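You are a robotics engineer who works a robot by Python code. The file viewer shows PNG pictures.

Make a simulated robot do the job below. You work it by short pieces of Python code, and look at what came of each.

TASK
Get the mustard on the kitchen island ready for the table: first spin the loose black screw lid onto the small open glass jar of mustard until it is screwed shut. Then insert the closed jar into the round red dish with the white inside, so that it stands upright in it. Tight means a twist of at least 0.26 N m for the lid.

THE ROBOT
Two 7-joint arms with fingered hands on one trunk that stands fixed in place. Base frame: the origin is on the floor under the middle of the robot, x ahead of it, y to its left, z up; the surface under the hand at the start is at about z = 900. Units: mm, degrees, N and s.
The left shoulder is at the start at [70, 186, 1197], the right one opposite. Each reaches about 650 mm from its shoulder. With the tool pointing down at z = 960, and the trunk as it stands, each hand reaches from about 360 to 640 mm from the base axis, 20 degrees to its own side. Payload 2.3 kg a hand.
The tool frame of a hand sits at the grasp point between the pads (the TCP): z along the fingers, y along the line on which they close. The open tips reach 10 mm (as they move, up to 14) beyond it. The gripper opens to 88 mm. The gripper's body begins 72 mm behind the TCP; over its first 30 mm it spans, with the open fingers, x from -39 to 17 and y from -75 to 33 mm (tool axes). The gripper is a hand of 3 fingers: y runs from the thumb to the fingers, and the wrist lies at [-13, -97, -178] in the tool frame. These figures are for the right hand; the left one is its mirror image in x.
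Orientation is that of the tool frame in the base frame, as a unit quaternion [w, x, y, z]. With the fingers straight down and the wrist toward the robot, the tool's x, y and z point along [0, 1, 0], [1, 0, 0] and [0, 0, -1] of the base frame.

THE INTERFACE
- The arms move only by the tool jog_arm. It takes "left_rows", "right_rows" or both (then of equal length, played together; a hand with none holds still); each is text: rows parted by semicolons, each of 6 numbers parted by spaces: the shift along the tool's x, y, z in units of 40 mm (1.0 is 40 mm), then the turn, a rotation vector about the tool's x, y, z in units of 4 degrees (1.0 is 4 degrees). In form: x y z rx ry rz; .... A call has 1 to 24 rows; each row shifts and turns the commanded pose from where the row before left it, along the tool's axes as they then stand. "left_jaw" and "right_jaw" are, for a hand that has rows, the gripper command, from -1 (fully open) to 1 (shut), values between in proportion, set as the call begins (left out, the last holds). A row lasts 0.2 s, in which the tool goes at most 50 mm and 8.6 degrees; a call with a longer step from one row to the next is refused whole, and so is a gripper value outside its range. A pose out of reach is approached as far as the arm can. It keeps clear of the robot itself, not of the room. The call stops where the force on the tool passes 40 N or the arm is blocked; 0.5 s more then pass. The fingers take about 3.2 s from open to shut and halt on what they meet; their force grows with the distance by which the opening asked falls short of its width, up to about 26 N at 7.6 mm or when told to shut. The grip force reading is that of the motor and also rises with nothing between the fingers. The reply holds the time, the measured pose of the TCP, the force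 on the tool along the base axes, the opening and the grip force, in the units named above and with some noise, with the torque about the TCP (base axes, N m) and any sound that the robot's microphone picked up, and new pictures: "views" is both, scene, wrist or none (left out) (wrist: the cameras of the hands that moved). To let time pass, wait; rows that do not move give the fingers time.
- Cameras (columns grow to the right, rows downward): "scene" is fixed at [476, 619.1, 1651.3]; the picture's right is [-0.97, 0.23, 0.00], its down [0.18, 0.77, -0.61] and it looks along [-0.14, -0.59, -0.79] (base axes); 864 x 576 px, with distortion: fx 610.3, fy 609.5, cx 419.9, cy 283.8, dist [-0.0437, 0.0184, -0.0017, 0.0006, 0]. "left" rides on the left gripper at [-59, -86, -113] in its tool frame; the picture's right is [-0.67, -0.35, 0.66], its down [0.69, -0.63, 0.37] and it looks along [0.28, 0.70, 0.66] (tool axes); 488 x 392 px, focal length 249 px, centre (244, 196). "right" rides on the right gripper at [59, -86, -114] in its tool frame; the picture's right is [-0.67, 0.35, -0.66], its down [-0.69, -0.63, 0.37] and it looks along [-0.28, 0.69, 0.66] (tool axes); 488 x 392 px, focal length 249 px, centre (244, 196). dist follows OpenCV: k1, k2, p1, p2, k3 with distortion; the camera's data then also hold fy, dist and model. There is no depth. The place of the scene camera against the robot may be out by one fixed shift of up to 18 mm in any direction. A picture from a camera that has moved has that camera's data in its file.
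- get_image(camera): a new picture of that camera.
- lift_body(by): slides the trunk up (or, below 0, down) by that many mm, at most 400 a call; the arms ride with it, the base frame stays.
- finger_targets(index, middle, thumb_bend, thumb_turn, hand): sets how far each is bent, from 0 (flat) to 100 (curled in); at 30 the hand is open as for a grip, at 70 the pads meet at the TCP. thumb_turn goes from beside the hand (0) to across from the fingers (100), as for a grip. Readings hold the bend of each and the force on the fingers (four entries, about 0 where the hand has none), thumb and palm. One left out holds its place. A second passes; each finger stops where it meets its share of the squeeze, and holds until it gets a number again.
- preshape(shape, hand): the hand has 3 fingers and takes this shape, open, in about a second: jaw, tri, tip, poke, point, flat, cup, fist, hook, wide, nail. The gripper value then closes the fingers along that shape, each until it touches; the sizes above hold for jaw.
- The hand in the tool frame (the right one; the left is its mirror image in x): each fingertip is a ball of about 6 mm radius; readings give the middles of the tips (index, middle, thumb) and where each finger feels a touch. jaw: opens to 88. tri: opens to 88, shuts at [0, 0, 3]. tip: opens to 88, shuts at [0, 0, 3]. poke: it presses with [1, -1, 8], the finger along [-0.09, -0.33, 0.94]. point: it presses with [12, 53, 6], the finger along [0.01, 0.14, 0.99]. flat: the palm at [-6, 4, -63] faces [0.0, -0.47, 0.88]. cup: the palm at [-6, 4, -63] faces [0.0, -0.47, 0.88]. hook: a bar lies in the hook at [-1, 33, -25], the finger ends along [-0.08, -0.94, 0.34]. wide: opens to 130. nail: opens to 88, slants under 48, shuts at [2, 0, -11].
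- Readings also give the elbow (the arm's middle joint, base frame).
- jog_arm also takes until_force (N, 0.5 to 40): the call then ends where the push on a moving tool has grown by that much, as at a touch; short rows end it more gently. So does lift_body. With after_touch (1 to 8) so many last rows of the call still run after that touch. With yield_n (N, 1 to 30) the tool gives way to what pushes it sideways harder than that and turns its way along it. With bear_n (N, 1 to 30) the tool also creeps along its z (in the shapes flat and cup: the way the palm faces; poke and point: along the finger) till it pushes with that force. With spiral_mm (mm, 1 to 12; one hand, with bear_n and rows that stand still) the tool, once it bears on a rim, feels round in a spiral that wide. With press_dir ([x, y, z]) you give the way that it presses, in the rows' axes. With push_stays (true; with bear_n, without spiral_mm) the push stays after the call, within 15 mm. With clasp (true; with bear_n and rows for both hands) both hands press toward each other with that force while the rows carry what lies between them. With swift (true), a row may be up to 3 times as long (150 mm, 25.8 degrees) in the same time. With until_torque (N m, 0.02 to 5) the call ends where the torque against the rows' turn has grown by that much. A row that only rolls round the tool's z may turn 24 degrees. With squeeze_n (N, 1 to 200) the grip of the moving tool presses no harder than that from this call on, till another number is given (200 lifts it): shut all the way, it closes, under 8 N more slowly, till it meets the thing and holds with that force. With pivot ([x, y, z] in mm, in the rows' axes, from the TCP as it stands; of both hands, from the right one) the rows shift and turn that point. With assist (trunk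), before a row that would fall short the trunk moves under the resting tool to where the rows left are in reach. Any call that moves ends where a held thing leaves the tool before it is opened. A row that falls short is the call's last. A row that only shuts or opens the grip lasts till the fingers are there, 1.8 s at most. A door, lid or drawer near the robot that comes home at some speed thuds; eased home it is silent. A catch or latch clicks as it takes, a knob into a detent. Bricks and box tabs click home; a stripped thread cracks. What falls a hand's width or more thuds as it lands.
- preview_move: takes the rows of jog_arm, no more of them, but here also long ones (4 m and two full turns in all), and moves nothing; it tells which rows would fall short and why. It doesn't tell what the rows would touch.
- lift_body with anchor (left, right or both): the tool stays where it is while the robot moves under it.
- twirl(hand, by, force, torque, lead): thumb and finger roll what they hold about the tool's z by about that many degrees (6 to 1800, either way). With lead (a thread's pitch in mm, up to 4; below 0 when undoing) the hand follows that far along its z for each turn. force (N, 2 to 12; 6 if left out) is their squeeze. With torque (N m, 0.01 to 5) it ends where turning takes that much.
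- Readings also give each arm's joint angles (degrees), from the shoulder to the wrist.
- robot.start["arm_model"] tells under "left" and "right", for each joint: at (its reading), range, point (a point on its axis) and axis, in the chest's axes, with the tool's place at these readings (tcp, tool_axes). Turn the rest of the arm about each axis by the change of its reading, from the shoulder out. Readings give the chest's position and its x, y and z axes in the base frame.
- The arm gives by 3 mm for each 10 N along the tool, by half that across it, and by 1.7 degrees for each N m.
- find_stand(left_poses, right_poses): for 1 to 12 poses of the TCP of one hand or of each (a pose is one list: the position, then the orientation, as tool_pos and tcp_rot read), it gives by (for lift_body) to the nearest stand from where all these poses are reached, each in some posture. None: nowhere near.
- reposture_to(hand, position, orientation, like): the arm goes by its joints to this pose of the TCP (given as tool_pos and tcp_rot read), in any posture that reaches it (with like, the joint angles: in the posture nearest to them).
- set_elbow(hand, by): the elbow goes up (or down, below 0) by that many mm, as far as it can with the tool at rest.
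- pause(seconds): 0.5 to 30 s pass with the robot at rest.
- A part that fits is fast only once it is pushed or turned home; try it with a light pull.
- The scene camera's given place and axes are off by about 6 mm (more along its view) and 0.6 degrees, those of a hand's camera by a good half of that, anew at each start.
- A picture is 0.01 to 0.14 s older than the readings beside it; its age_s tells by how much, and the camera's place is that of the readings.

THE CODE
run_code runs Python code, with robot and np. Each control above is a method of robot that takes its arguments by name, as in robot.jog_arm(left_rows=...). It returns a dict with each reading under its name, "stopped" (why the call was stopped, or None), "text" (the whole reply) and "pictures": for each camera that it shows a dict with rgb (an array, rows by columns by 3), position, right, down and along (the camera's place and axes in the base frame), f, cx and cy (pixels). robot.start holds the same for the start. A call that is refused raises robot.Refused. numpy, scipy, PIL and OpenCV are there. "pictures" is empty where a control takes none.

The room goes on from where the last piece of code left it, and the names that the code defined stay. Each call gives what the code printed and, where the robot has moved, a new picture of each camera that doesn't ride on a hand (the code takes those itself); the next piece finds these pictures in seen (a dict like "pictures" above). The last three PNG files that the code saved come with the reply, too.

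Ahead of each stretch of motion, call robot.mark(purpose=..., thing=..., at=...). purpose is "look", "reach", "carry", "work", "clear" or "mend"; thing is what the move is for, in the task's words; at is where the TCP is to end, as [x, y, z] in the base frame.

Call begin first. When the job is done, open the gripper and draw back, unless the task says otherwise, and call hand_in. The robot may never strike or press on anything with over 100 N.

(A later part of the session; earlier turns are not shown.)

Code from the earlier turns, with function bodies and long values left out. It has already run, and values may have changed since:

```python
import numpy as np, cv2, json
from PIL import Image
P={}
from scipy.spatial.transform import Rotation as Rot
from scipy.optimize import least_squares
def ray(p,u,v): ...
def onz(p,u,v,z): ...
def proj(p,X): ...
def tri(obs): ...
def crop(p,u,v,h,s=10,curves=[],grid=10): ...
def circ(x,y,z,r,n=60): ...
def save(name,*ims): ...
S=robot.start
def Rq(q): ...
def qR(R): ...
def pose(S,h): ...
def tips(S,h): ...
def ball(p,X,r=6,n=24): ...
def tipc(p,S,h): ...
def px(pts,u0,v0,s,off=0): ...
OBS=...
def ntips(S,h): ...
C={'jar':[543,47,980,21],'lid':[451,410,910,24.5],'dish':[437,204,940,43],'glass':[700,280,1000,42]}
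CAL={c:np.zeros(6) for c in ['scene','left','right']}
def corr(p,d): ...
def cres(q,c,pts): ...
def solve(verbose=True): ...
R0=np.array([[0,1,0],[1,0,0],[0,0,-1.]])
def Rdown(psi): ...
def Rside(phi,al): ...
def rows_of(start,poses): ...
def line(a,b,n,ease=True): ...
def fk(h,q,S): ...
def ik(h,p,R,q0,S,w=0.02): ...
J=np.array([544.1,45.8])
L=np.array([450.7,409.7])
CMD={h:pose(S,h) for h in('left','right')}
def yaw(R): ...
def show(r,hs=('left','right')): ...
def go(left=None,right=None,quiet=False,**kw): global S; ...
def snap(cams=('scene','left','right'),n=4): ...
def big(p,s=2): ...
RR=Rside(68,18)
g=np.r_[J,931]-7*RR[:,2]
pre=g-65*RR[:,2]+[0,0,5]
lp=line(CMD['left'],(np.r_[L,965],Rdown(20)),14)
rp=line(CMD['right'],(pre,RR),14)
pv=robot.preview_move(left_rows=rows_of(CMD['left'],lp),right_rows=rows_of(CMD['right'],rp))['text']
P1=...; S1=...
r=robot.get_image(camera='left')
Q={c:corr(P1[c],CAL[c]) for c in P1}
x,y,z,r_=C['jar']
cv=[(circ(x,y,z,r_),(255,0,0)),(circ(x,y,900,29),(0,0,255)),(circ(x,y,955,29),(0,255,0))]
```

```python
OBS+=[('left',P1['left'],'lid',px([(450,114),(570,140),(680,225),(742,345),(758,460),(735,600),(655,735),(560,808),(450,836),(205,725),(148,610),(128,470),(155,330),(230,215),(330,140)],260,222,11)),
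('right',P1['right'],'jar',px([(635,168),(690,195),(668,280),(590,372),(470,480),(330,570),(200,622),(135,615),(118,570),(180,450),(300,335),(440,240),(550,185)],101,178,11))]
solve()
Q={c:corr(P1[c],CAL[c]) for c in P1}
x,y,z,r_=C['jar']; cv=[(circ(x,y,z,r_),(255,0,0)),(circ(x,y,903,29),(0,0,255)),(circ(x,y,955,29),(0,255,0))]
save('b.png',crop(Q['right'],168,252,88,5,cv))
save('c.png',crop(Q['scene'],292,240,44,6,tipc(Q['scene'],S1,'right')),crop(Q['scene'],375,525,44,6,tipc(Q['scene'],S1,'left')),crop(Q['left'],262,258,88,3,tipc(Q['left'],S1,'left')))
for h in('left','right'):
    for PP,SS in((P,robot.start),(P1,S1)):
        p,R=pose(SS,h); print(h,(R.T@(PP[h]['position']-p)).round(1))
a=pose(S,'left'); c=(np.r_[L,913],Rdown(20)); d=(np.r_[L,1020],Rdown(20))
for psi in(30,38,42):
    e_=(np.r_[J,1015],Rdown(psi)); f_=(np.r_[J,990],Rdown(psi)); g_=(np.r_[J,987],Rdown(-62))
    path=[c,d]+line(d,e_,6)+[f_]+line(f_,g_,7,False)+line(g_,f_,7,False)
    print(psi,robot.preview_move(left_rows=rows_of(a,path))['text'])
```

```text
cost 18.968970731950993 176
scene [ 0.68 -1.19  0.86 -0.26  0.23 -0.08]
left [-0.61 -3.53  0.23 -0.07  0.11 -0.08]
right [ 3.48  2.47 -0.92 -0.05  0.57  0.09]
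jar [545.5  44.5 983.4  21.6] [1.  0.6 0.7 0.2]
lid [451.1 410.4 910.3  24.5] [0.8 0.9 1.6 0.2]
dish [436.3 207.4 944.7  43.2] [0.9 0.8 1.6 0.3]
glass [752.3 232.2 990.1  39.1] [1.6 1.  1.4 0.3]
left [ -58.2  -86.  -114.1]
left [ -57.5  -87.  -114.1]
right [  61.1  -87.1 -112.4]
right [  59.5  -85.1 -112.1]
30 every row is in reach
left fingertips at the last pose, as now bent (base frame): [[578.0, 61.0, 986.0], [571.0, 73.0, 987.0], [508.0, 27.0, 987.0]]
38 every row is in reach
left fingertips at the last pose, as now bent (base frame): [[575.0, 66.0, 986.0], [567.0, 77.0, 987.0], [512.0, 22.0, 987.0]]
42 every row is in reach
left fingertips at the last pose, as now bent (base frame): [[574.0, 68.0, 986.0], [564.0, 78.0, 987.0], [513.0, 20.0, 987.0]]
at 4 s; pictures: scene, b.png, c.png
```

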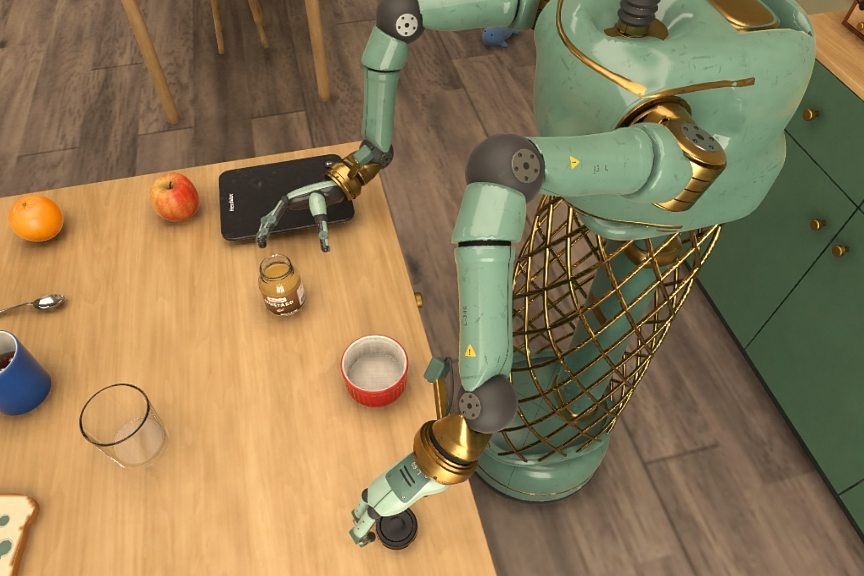

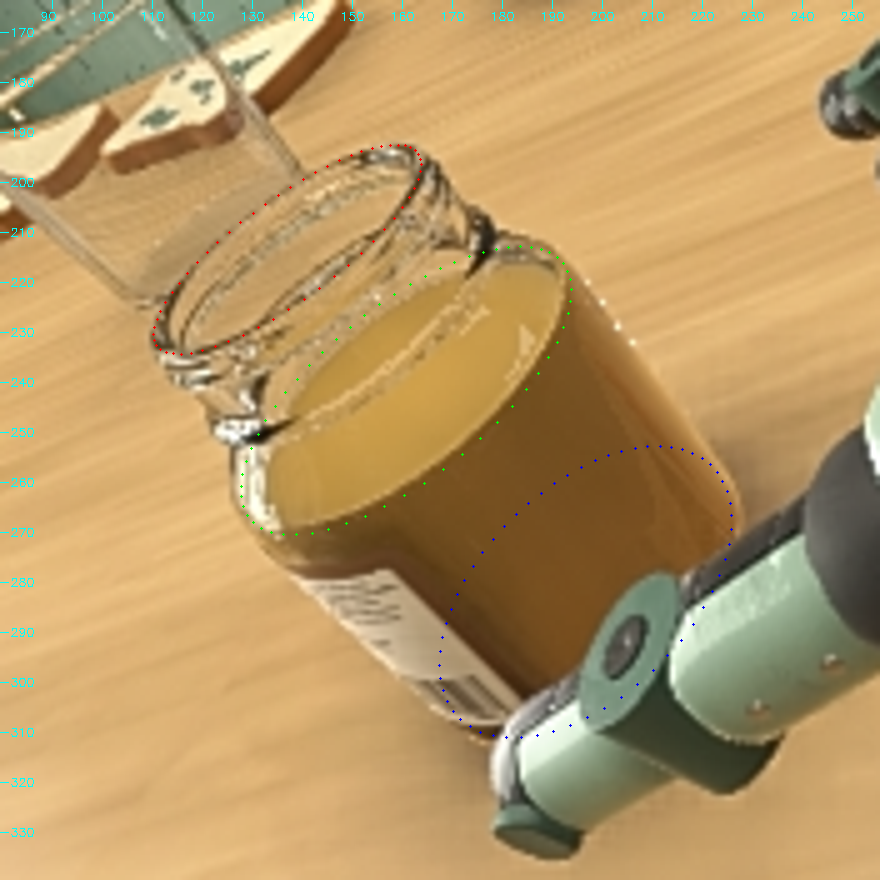

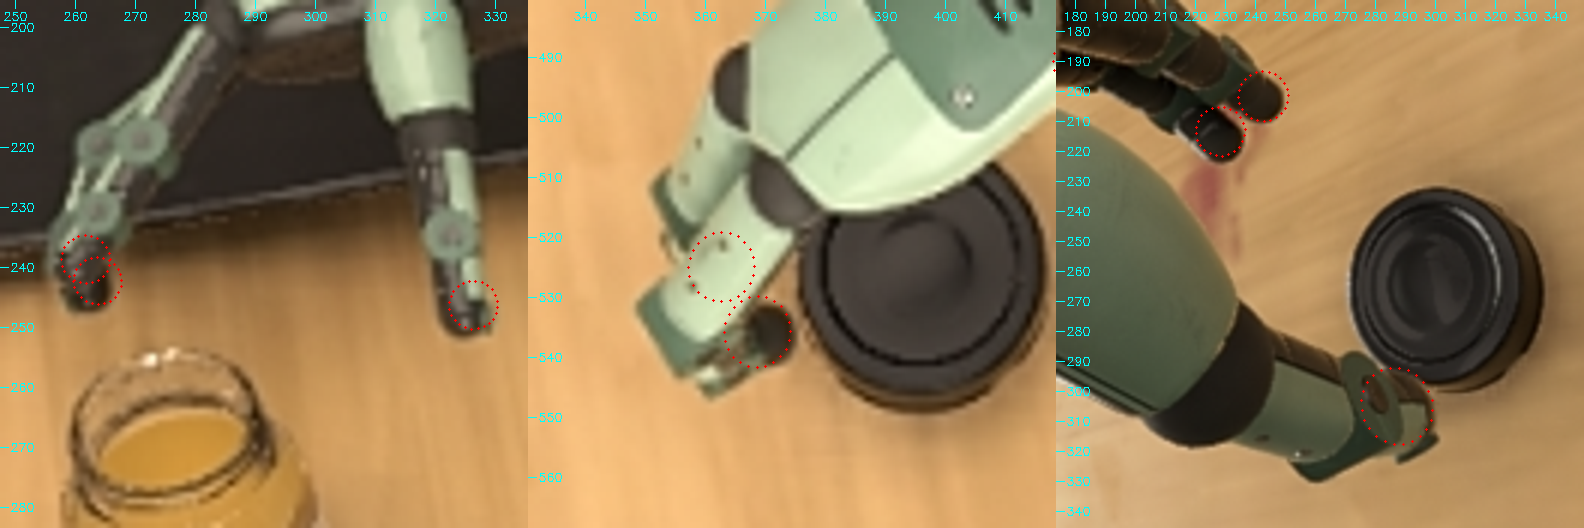

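```python
J=np.array(C['jar'][:2]); L=np.array(C['lid'][:2])
RL=Rdown(20); lg=np.r_[L,916]-1.0*RL[:,0]
g=np.r_[J,931]-2*RR[:,2]
robot.mark(purpose='reach',thing='black screw lid (left hand) and jar of mustard (right hand)',at=[float(lg[0]),float(lg[1]),911.])
r=go(line(CMD['left'],(lg,RL),7),line(CMD['right'],(g,RR),7))
P2=snap(); S2=S
Q={c:corr(P2[c],CAL[c]) for c in P2}
x,y,z,r_=C['lid']; cl=[(circ(x,y,z,r_),(255,0,0)),(circ(x,y,z-12,r_),(0,0,255))]
x,y,z,r_=C['jar']; cj=[(circ(x,y,z,r_),(255,0,0)),(circ(x,y,903,30),(0,0,255)),(circ(x,y,955,30),(0,255,0))]
save('a.png',crop(Q['left'],268,256,80,6,cl+tipc(Q['left'],S,'left')),crop(Q['right'],210,225,120,4,cj+tipc(Q['right'],S,'right')))
```

```text
t 5.7 stopped: None
  left joints allow a turn about the tool's z of [60.0, -30.0]
  right joints allow a turn about the tool's z of [90.0, -30.0]
  left [450.4 409.1 918.2] yaw 20.0 z [ 0.  0. -1.] cmd err [-1.1 -0.3  2.2] F [0.7, -0.8, -0.7] T [-0.01, 0.01, 0.0] w 65.4 g 0.1
     ff [0.0, 0.0, 0.1, 0.0, 0.0, 0.0] tips [[-4.8, 37.7, 4.1], [9.1, 38.2, 2.6], [0.2, -38.9, 3.8]] q [101.8, 6.1, -47.9, 84.6, -58.0, 40.8, 83.0]
  right [541.1  42.5 930.4] yaw -21.9 z [ 0.352  0.883 -0.311] cmd err [-3.6 -0.3 -1.2] F [-0.4, -0.1, -0.4] T [0.01, 0.0, 0.01] w 87.7 g 0.1
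     ff [0.0, 0.0, 0.0, 0.0, 0.0, 0.0] tips [[5.4, 48.9, 2.3], [-8.7, 50.0, 2.2], [0.3, -50.3, 0.9]] q [85.8, -8.8, 14.4, 65.0, -21.7, 51.2, 72.3]
at 6 s; pictures: scene, a.png
```

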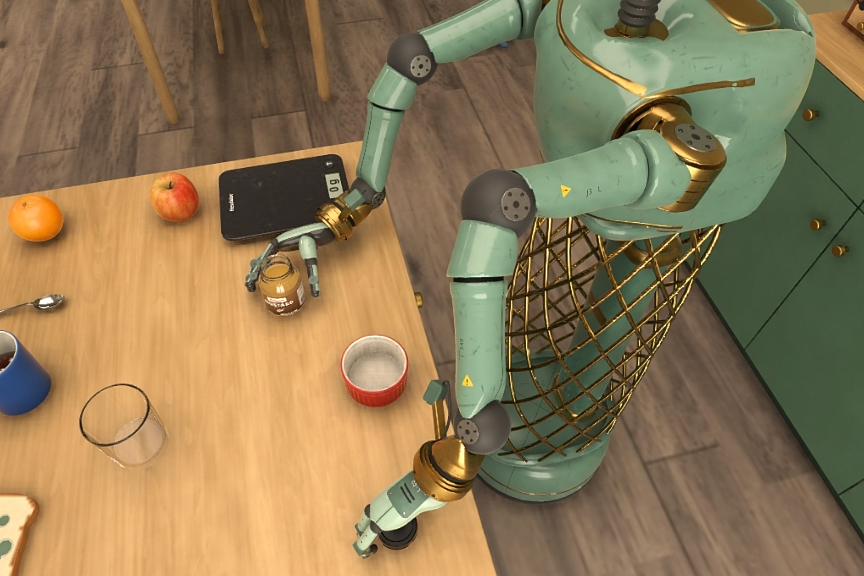

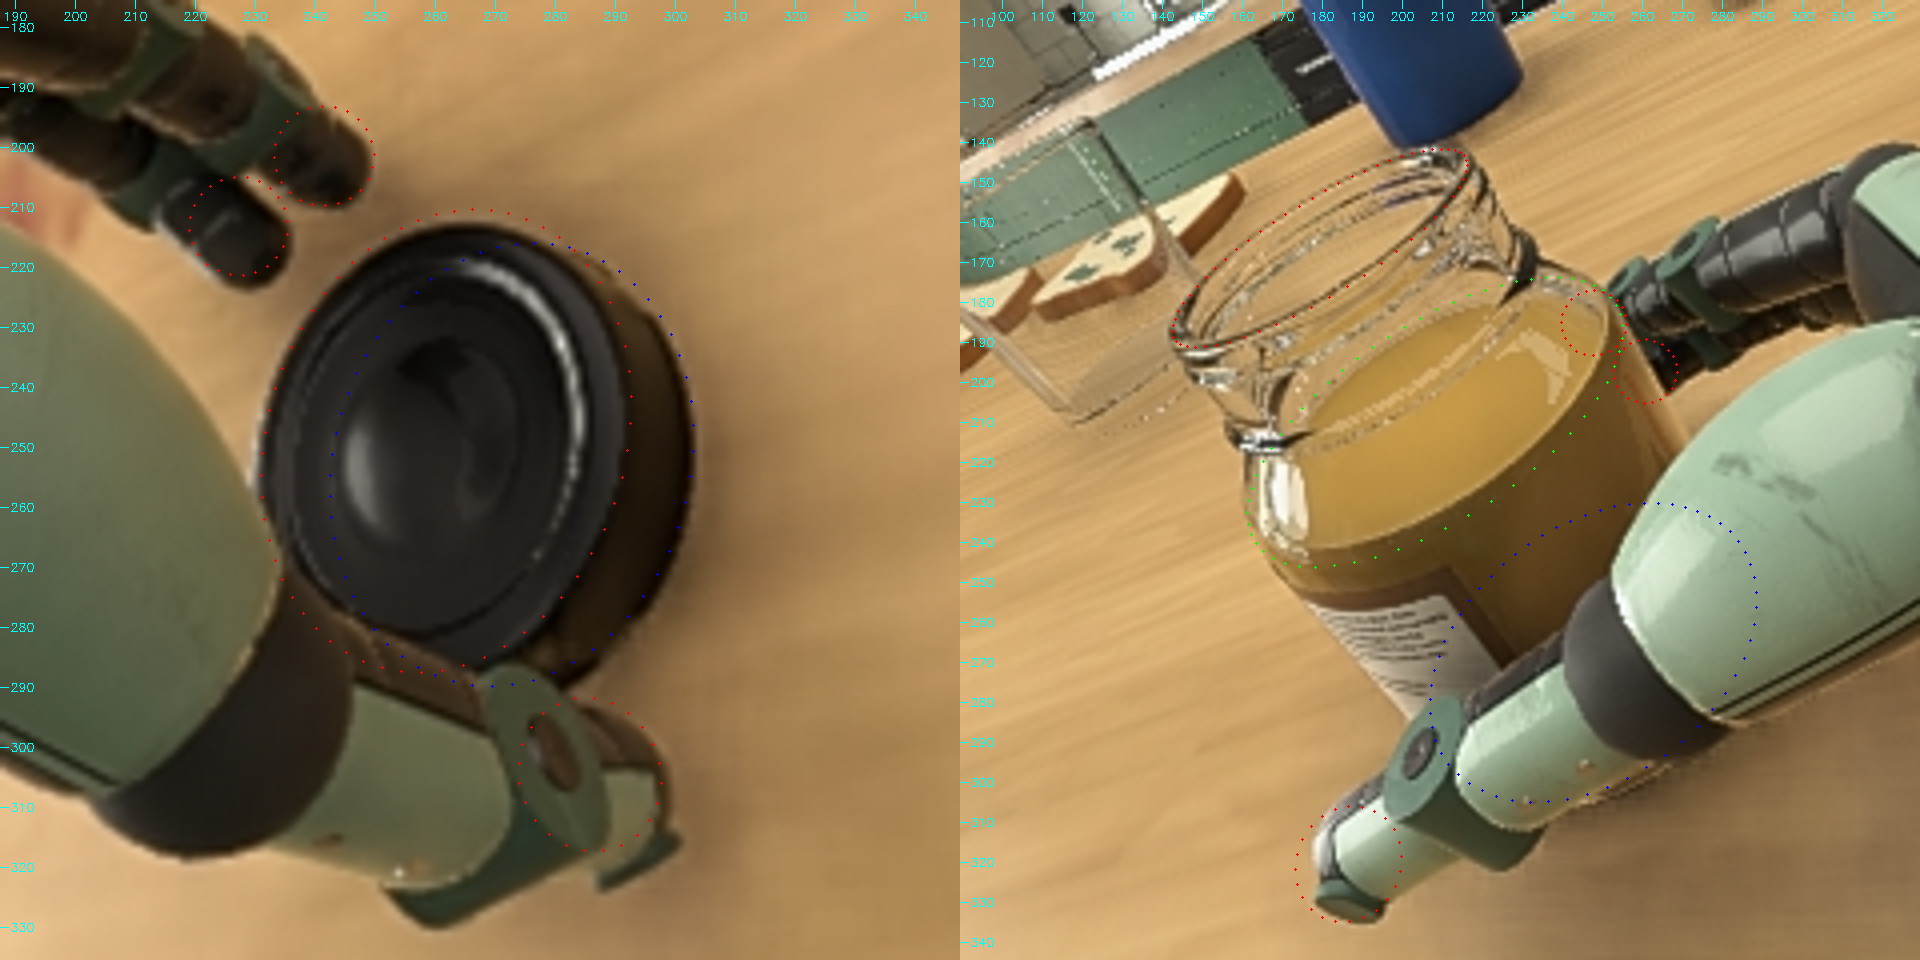

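```python
for h in('left','right'):
    A=np.array([robot.get_image(camera=h)['pictures'][h]['position'] for _ in range(8)])
    p,R=pose(S,h); print(h,A.std(0).round(2),(R.T@(A.mean(0)-p)).round(1),(R.T@(A.mean(0)-CMD[h][0])).round(1))
def fitc(q,pts,c0,free=(0,1,2)):
    c=np.array(c0,float); free=list(free)
    def f(x):
        c[free]=x; return cres(q,c,pts)
    s=least_squares(f,c[free]); c[free]=s.x; return c.round(1),round(float(np.sqrt(np.mean(s.fun**2))),2)
pts=px([(460,225),(540,245),(600,310),(624,410),(607,510),(560,610),(490,665),(285,560),(255,480),(270,385),(320,298),(385,245)],188,176,6)
print(fitc(Q['left'],pts,C['lid']),fitc(Q['left'],pts,C['lid'],(0,1,3)))
```

```text
left [0. 0. 0.] [ -57.9  -87.4 -113.5] [ -57.8  -88.5 -115.7]
right [0. 0. 0.] [  59.3  -84.5 -111.1] [  57.7  -87.8 -112.3]
(array([450.8, 412.1, 909. ,  24.5]), 0.94) (array([450.2, 411.1, 910.3,  24.2]), 0.94)
at 6 s; pictures: none, as the robot has not moved
```

```python
p0=CMD['left'][0]; sh=RL@[0.5,1.6,0]
lp=[(p0+sh*min(1,(i+1)/2)-[0,0,d],RL) for i,d in enumerate([2,4,5,6,7,8,9,10])]
lp.append((lp[-1][0]+[0,0,1.2],RL))
q0=CMD['right'][0]; rp=[(q0+np.array([3.3,0.2,0.5])*min(1,(i+1)/2),RR) for i in range(9)]
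r=go(lp,rp,until_force=2.5,after_touch=1)
print(r['text'][:400])
```

```text
t 8.1 stopped: None
  left joints allow a turn about the tool's z of [50.0, -90.0]
  right joints allow a turn about the tool's z of [90.0, -30.0]
  a touch in row 8; it went on from row 9 
  left [451.9 410.8 910.7] yaw 20.0 z [-0.001 -0.002 -1.   ] cmd err [-0.9  0.4  3.5] F [1.0, -0.1, -0.2] T [0.01, 0.01, -0.04] w 65.5 g 0.0
     ff [0.1, 0.0, 0.1, 0.0, 0.0, 0.0] tips [[-4.8, 37.7, 4.1], [9.1, 38.2, 2.6], [0.2, -38.9, 3.8]] q [100.3, 6.9, -47.3, 82.7, -57.5, 40.3, 83.0]
  right [544.7  43.1 932. ] yaw -21.9 z [ 0.352  0.883 -0.311] cmd err [-3.3  0.1 -0.1] F [0.2, 0.8, 0.1] T [0.01, -0.02, 0.03] w 87.7 g 0.0
     ff [0.0, 0.0, 0.0, 0.0, 0.0, 0.0] tips [[5.4, 48.9, 2.3], [-8.7, 50.0, 2.2], [0.3, -50.3, 0.9]] q [85.4, -8.9, 14.4, 63.5, -22.0, 50.1, 72.8]
time_s: 8.1
left_tool_pos: [451.9, 410.8, 910.7]
left_tcp_rot: [0.0, 0.574, 0.819, -0.001]
left_contact_force: [1.0, -0.1, -0.2]
left_wrist_torque: [0.01, 0.01, -0.04]
left_grip_width: 65.5
left_grip_force: 0.0
left_shape: jaw
left_bend: [41.0, 41.0, 40.0, 99.0]
left_finger forces: [0.1, 0.0, 0.1, 0.0, 0.0, 0.0]
left_fingertips: [[-4.8, 37.7, 4.1], [9.1, 38.2, 2.6], [0.2, -38.9, 3.8]]
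left_joint a
at 8 s; pictures: scene
```

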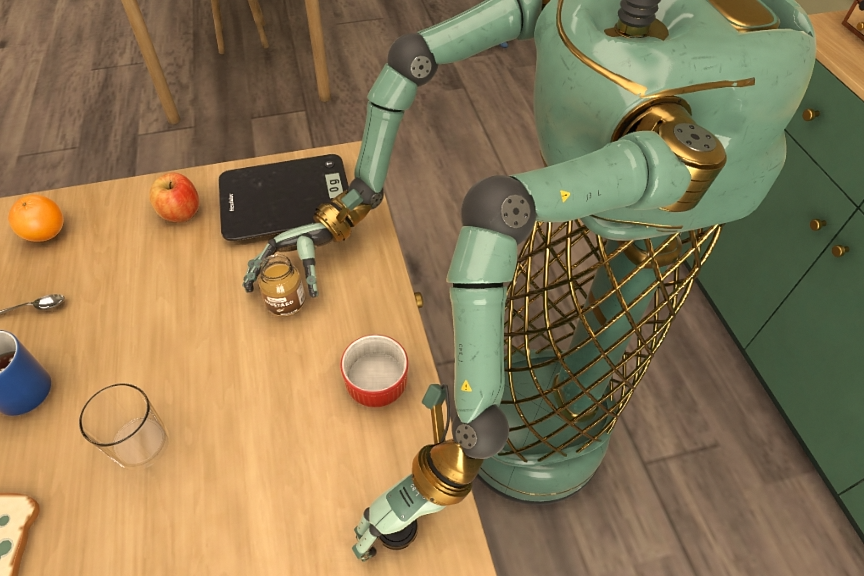

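```python
for h in('left','right'): CMD[h]=(pose(S,h)[0],CMD[h][1])
r=go([CMD['left']]*2,[CMD['right']]*2,left_jaw=1,right_jaw=1,squeeze_n=22)
P3=snap(); S3=S
Q={c:corr(P3[c],CAL[c]) for c in P3}
x,y,z,r_=C['lid']; cl=[(circ(x,y,z,r_),(255,0,0)),(circ(x,y,z-12,r_),(0,0,255))]
save('a.png',crop(Q['left'],268,256,80,6,cl+tipc(Q['left'],S,'left')),crop(Q['right'],210,225,120,4,cj+tipc(Q['right'],S,'right')))
```

```text
t 11.1 stopped: None
  left_mean force [-0.16, -0.01, -0.03]
  left_touch [[-4.9, 23.4, 4.0], [8.3, 23.0, 2.6], [-0.1, -25.7, 1.7]]
  right_mean force [0.16, 0.24, 0.03]
  right_touch [[5.5, 27.7, 3.2], [-10.1, 27.3, 3.9], [0.7, -31.9, -1.2]]
  left joints allow a turn about the tool's z of [50.0, -90.0]
  right joints allow a turn about the tool's z of [90.0, -30.0]
  left [452.3 410.1 911.8] yaw 20.0 z [-0.001 -0.002 -1.   ] cmd err [ 0.4 -0.7  1.1] F [0.1, -0.1, 0.5] T [0.0, 0.01, 0.0] w 38.7 g 21.8
     ff [13.4, 8.6, 0.0, 0.0, 21.9, 0.0] tips [[-5.3, 27.4, 3.3], [9.6, 26.2, 3.4], [-0.1, -28.9, 3.0]] q [100.6, 6.6, -47.4, 83.2, -57.5, 40.3, 82.9]
  right [544.2  42.6 932. ] yaw -21.8 z [ 0.352  0.883 -0.311] cmd err [-0.5 -0.5  0. ] F [0.5, 0.4, 0.2] T [-0.02, -0.05, 0.0] w 51.2 g 22.1
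     ff [14.0, 7.9, 0.0, 0.0, 21.4, 0.0] tips [[5.0, 29.5, 3.6], [-9.9, 29.7, 3.4], [-0.2, -35.0, 2.9]] q [85.6, -8.7, 14.3, 64.0, -22.1, 50.5, 72.7]
at 11 s; pictures: scene, a.png
```

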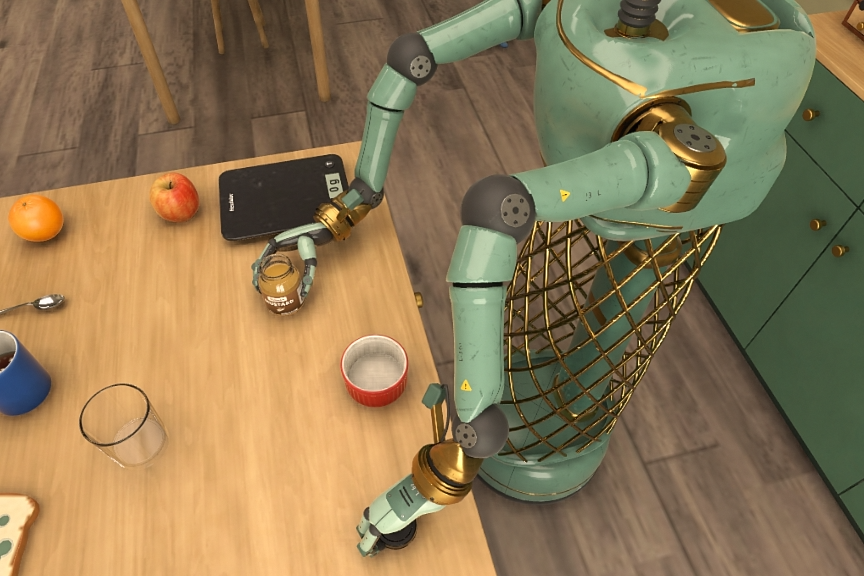

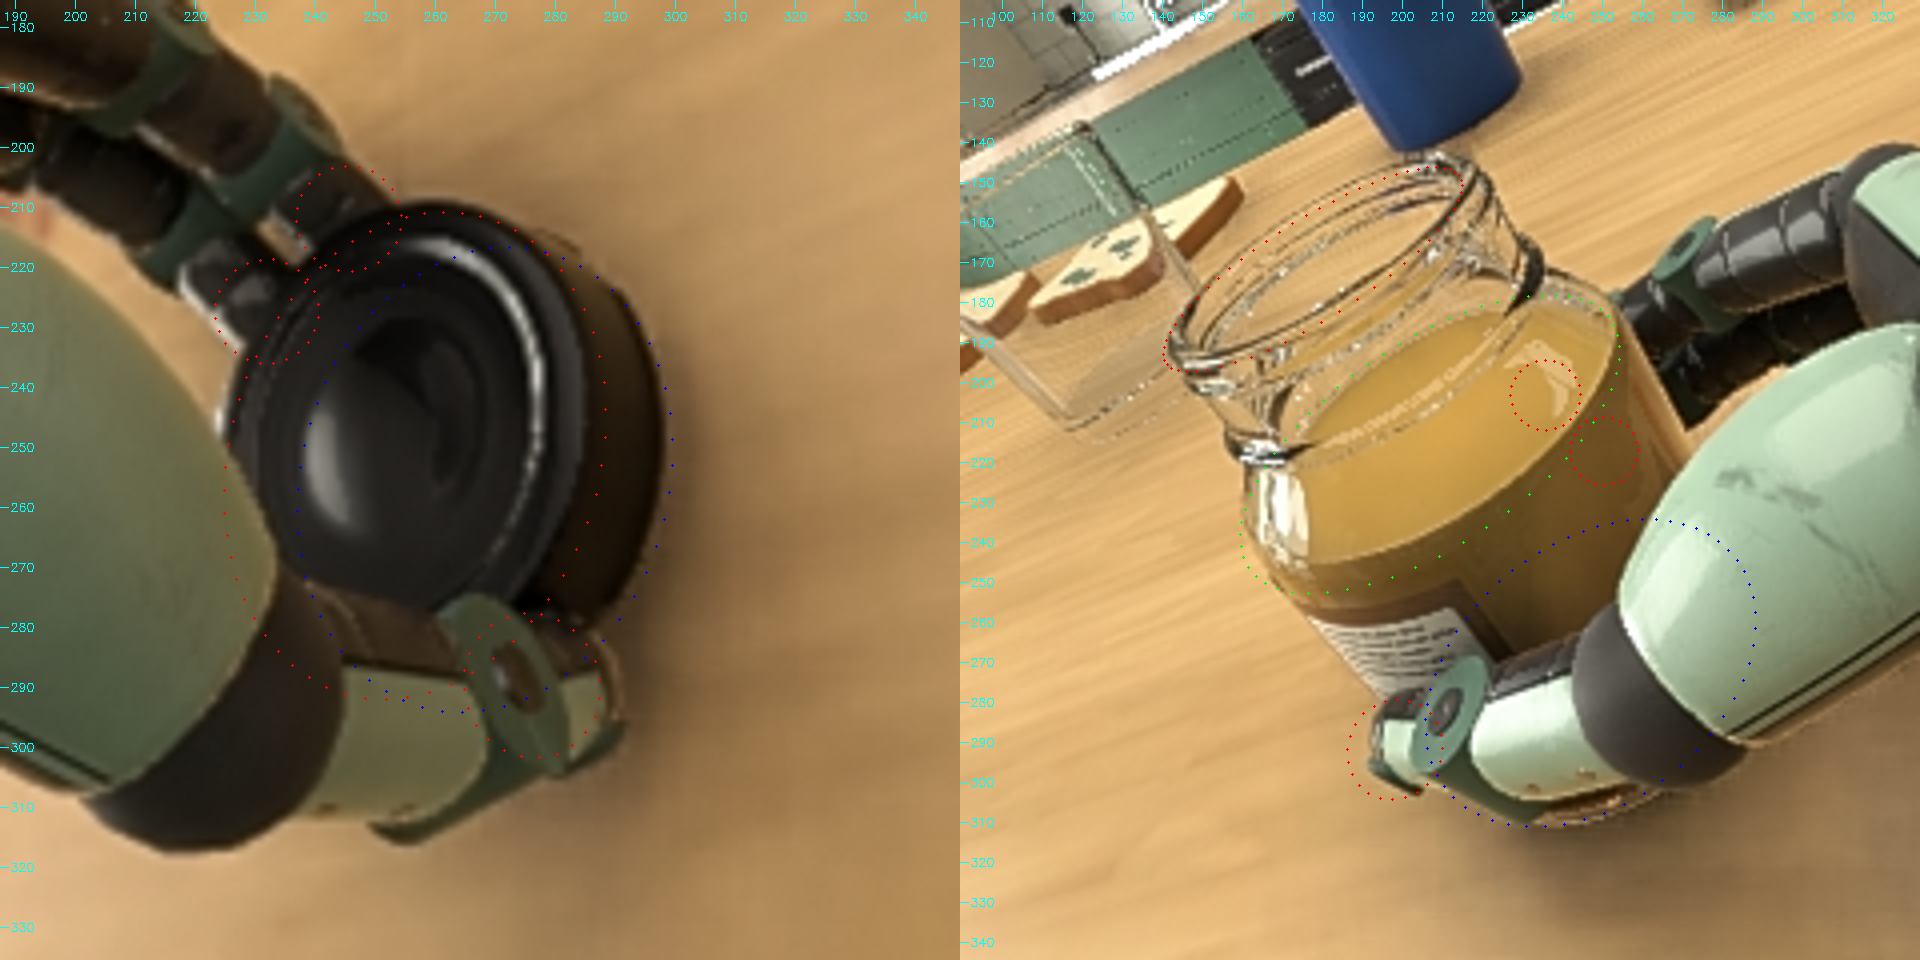

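```python
def bez(pts,Ra,Rb,n):
    pts=np.array(pts,float); ts=np.linspace(0,1,400); from math import comb
    k=len(pts)-1; B=sum(comb(k,i)*(ts**i*(1-ts)**(k-i))[:,None]*pts[i] for i in range(k+1))
    s=np.r_[0,np.cumsum(np.linalg.norm(np.diff(B,axis=0),axis=1))]; s/=s[-1]
    w=Rot.from_matrix(Ra.T@Rb).as_rotvec(); out=[]
    for i in range(1,n+1):
        t=i/n; t=0.3*t+0.7*(3*t*t-2*t**3)
        out.append((np.array([np.interp(t,s,B[:,j]) for j in range(3)]),Ra@Rot.from_rotvec(w*t).as_matrix()))
    return out
CMD['left']=(np.array([452.1,410.4,911.2]),RL); CMD['right']=(np.array([544.5,42.8,931.8]),RR)
Rs=Rdown(40); off=np.array([1.0,-0.5,0])
tgt=np.r_[J,1006]-Rs@off; p0=CMD['left'][0]
lp=bez([p0,p0+[0,0,130],tgt+[-30,130,35],tgt],RL,Rs,18)
pv=robot.preview_move(left_rows=rows_of(CMD['left'],lp+[(tgt-[0,0,20],Rs)]))['text']; print(pv)
if pv.startswith('every row'):
    robot.mark(purpose='carry',thing='black screw lid',at=[float(tgt[0]),float(tgt[1]),988.])
    r=go(lp)
    P4=snap(); S4=S
    Q={c:corr(P4[c],CAL[c]) for c in P4}
    p,R=pose(S,'left'); c=p+R@off
    cl=[(circ(c[0],c[1],c[2]+0.3,24.5),(255,255,0)),(circ(c[0],c[1],c[2]-11.7,24.5),(0,255,255))]
    save('a.png',crop(Q['left'],278,256,80,6,cl+cj),crop(Q['right'],175,160,80,6,cl+cj))
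    save('b.png',crop(Q['scene'],278,265,50,9,cl+cj))
```

```text
every row is in reach
left fingertips at the last pose, as now bent (base frame): [[569.0, 57.0, 982.0], [559.0, 68.0, 982.0], [523.0, 25.0, 982.0]]
t 15.8 stopped: None
  left_touch [[-5.4, 24.7, 3.0], [7.6, 22.6, 2.5], [0.1, -25.9, 2.8]]
  right_touch [[5.6, 27.1, 4.0], [-8.9, 26.9, 4.1], [-0.4, -32.1, -0.4]]
  left joints allow a turn about the tool's z of [100.0, 0.0]
  left [ 547.8   40.9 1005.8] yaw 40.2 z [ 0.  0. -1.] cmd err [ 1.3 -3.2 -0.2] F [0.7, 0.2, -0.5] T [0.0, 0.01, -0.02] w 38.6 g 22.2
     ff [13.5, 8.6, 0.0, 0.0, 21.9, 0.1] tips [[-5.3, 27.4, 3.3], [9.4, 26.4, 3.0], [-0.1, -28.9, 3.0]] q [103.8, -22.5, 21.1, 31.0, -55.4, -65.3, 86.3]
  right [544.8  40.9 930.2] yaw -21.9 z [ 0.353  0.883 -0.309] cmd err [ 0.3 -1.9 -1.6] F [-0.3, 0.0, 0.0] T [-0.01, 0.0, -0.02] w 50.3 g 21.9
     ff [14.3, 7.6, 0.0, 0.0, 22.6, 0.0] tips [[3.6, 29.6, 3.2], [-9.4, 30.5, 3.5], [-0.2, -35.0, 2.9]] q [85.4, -9.0, 14.4, 63.7, -21.8, 50.3, 72.5]
at 16 s; pictures: scene, a.png, b.png
```

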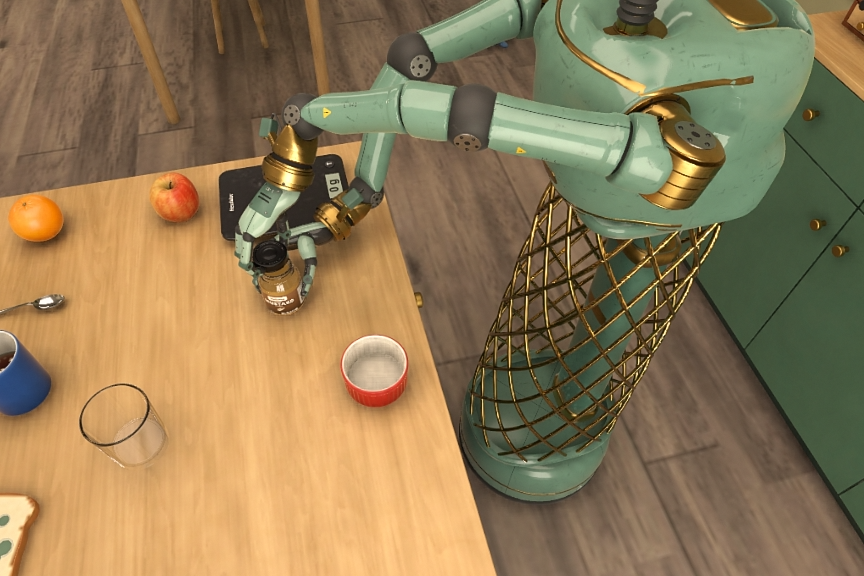

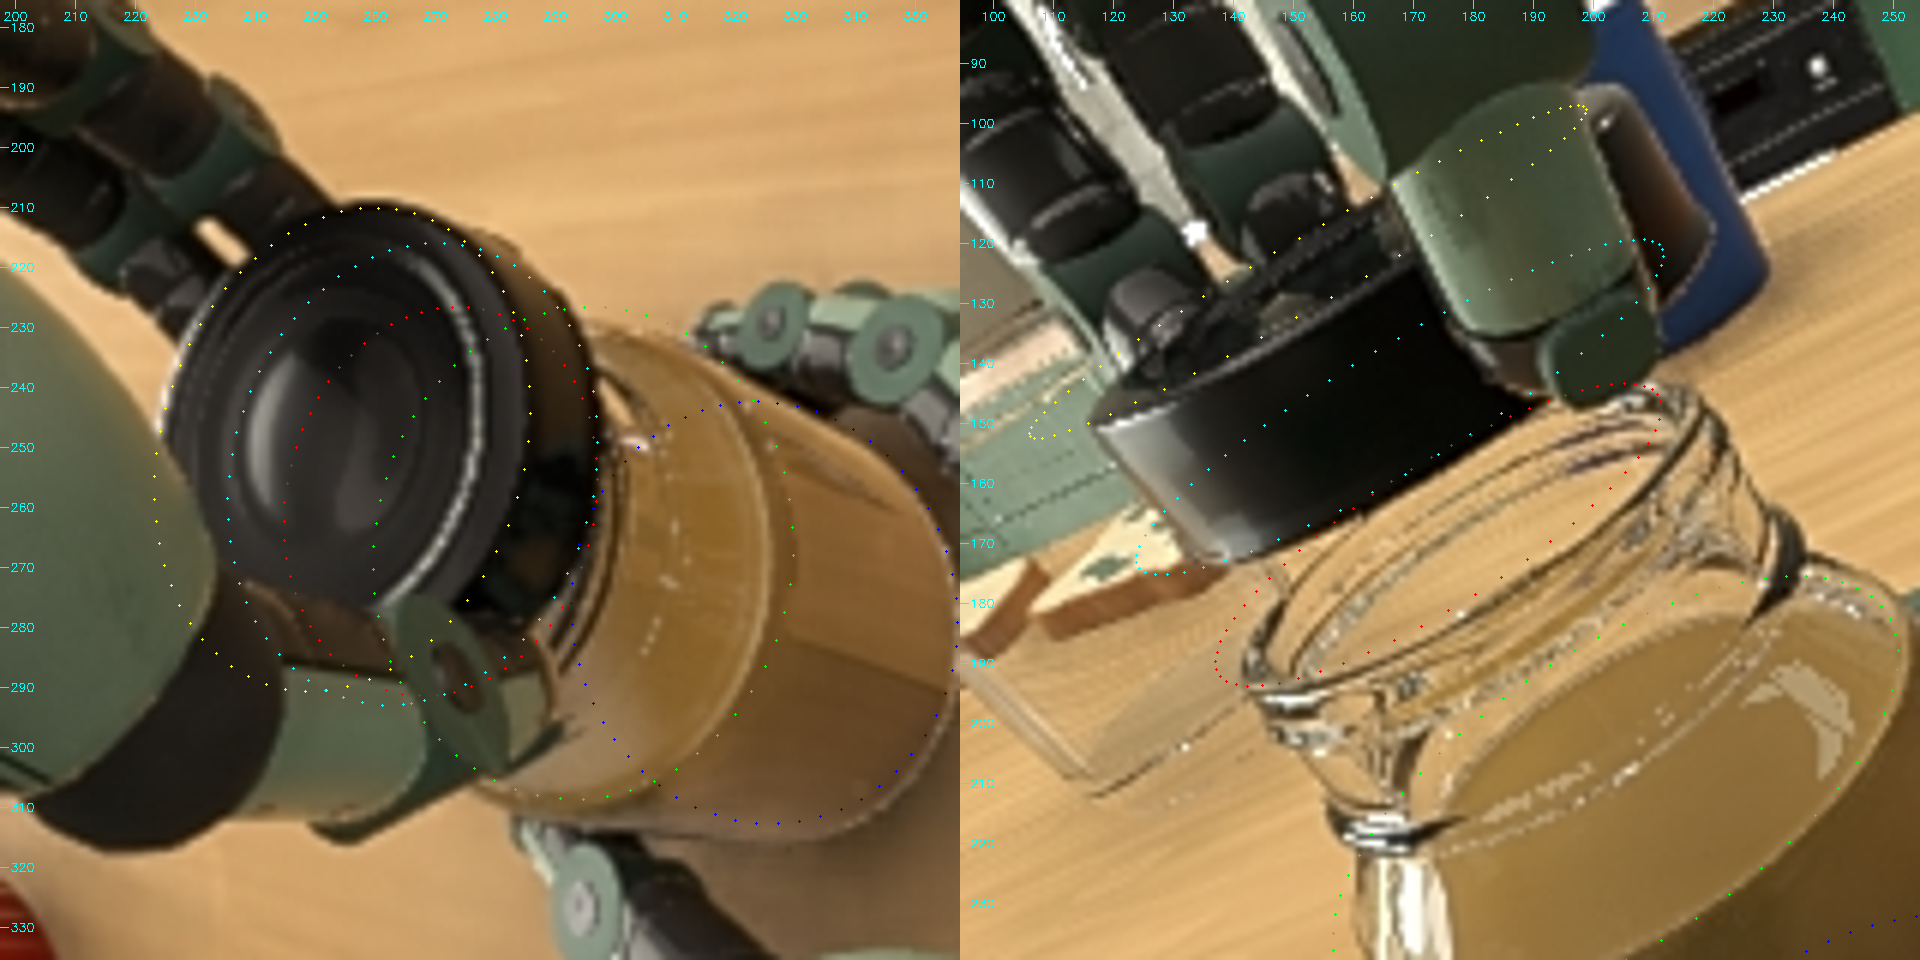

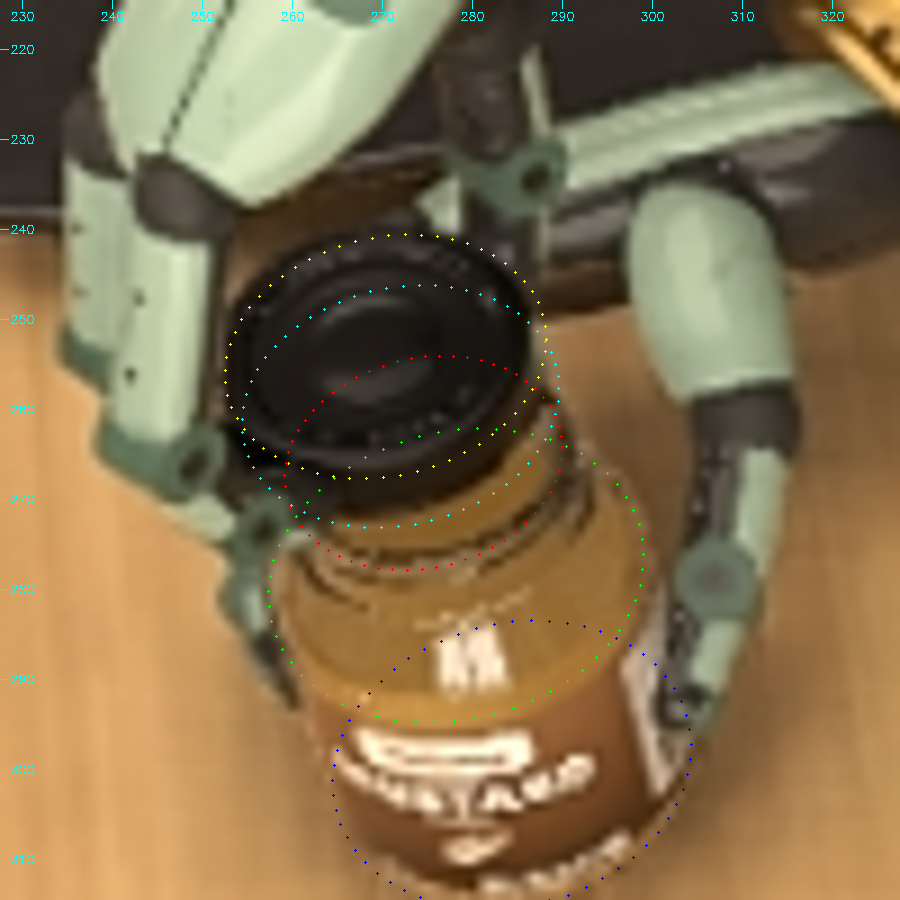

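```python
def gam(p,g=0.6):
    q=dict(p); q['rgb']=(255*(p['rgb']/255.)**g).astype(np.uint8); return q
save('a.png',crop(gam(Q['right']),175,165,66,9))
save('b.png',crop(gam(Q['scene']),276,270,34,14),crop(gam(corr(P['scene'],CAL['scene'])),276,270,34,14))
save('c.png',crop(gam(Q['left']),290,262,72,8))
print(S['chest position'],S['chest axes'],S3['chest position'],S3['chest axes'])
for h in('left','right'):
    for PP,SS in((P3,S3),(P4,S4)):
        p,R=pose(SS,h); print(h,(R.T@(PP[h]['position']-p)).round(1))
```

```text
[7.0, -0.8, 1198.3] [[1.0, 0.0, -0.0061], [0.0, 1.0, 0.0002], [0.0061, -0.0002, 1.0]] [8.5, 3.3, 1197.7] [[1.0, 0.0, -0.0062], [0.0, 1.0, -0.0026], [0.0062, 0.0026, 1.0]]
left [ -58.5  -86.1 -112.4]
left [ -59.1  -87.  -114. ]
right [  58.8  -84.2 -112.1]
right [  58.9  -86.2 -112.3]
at 16 s; pictures: a.png, b.png, c.png
```

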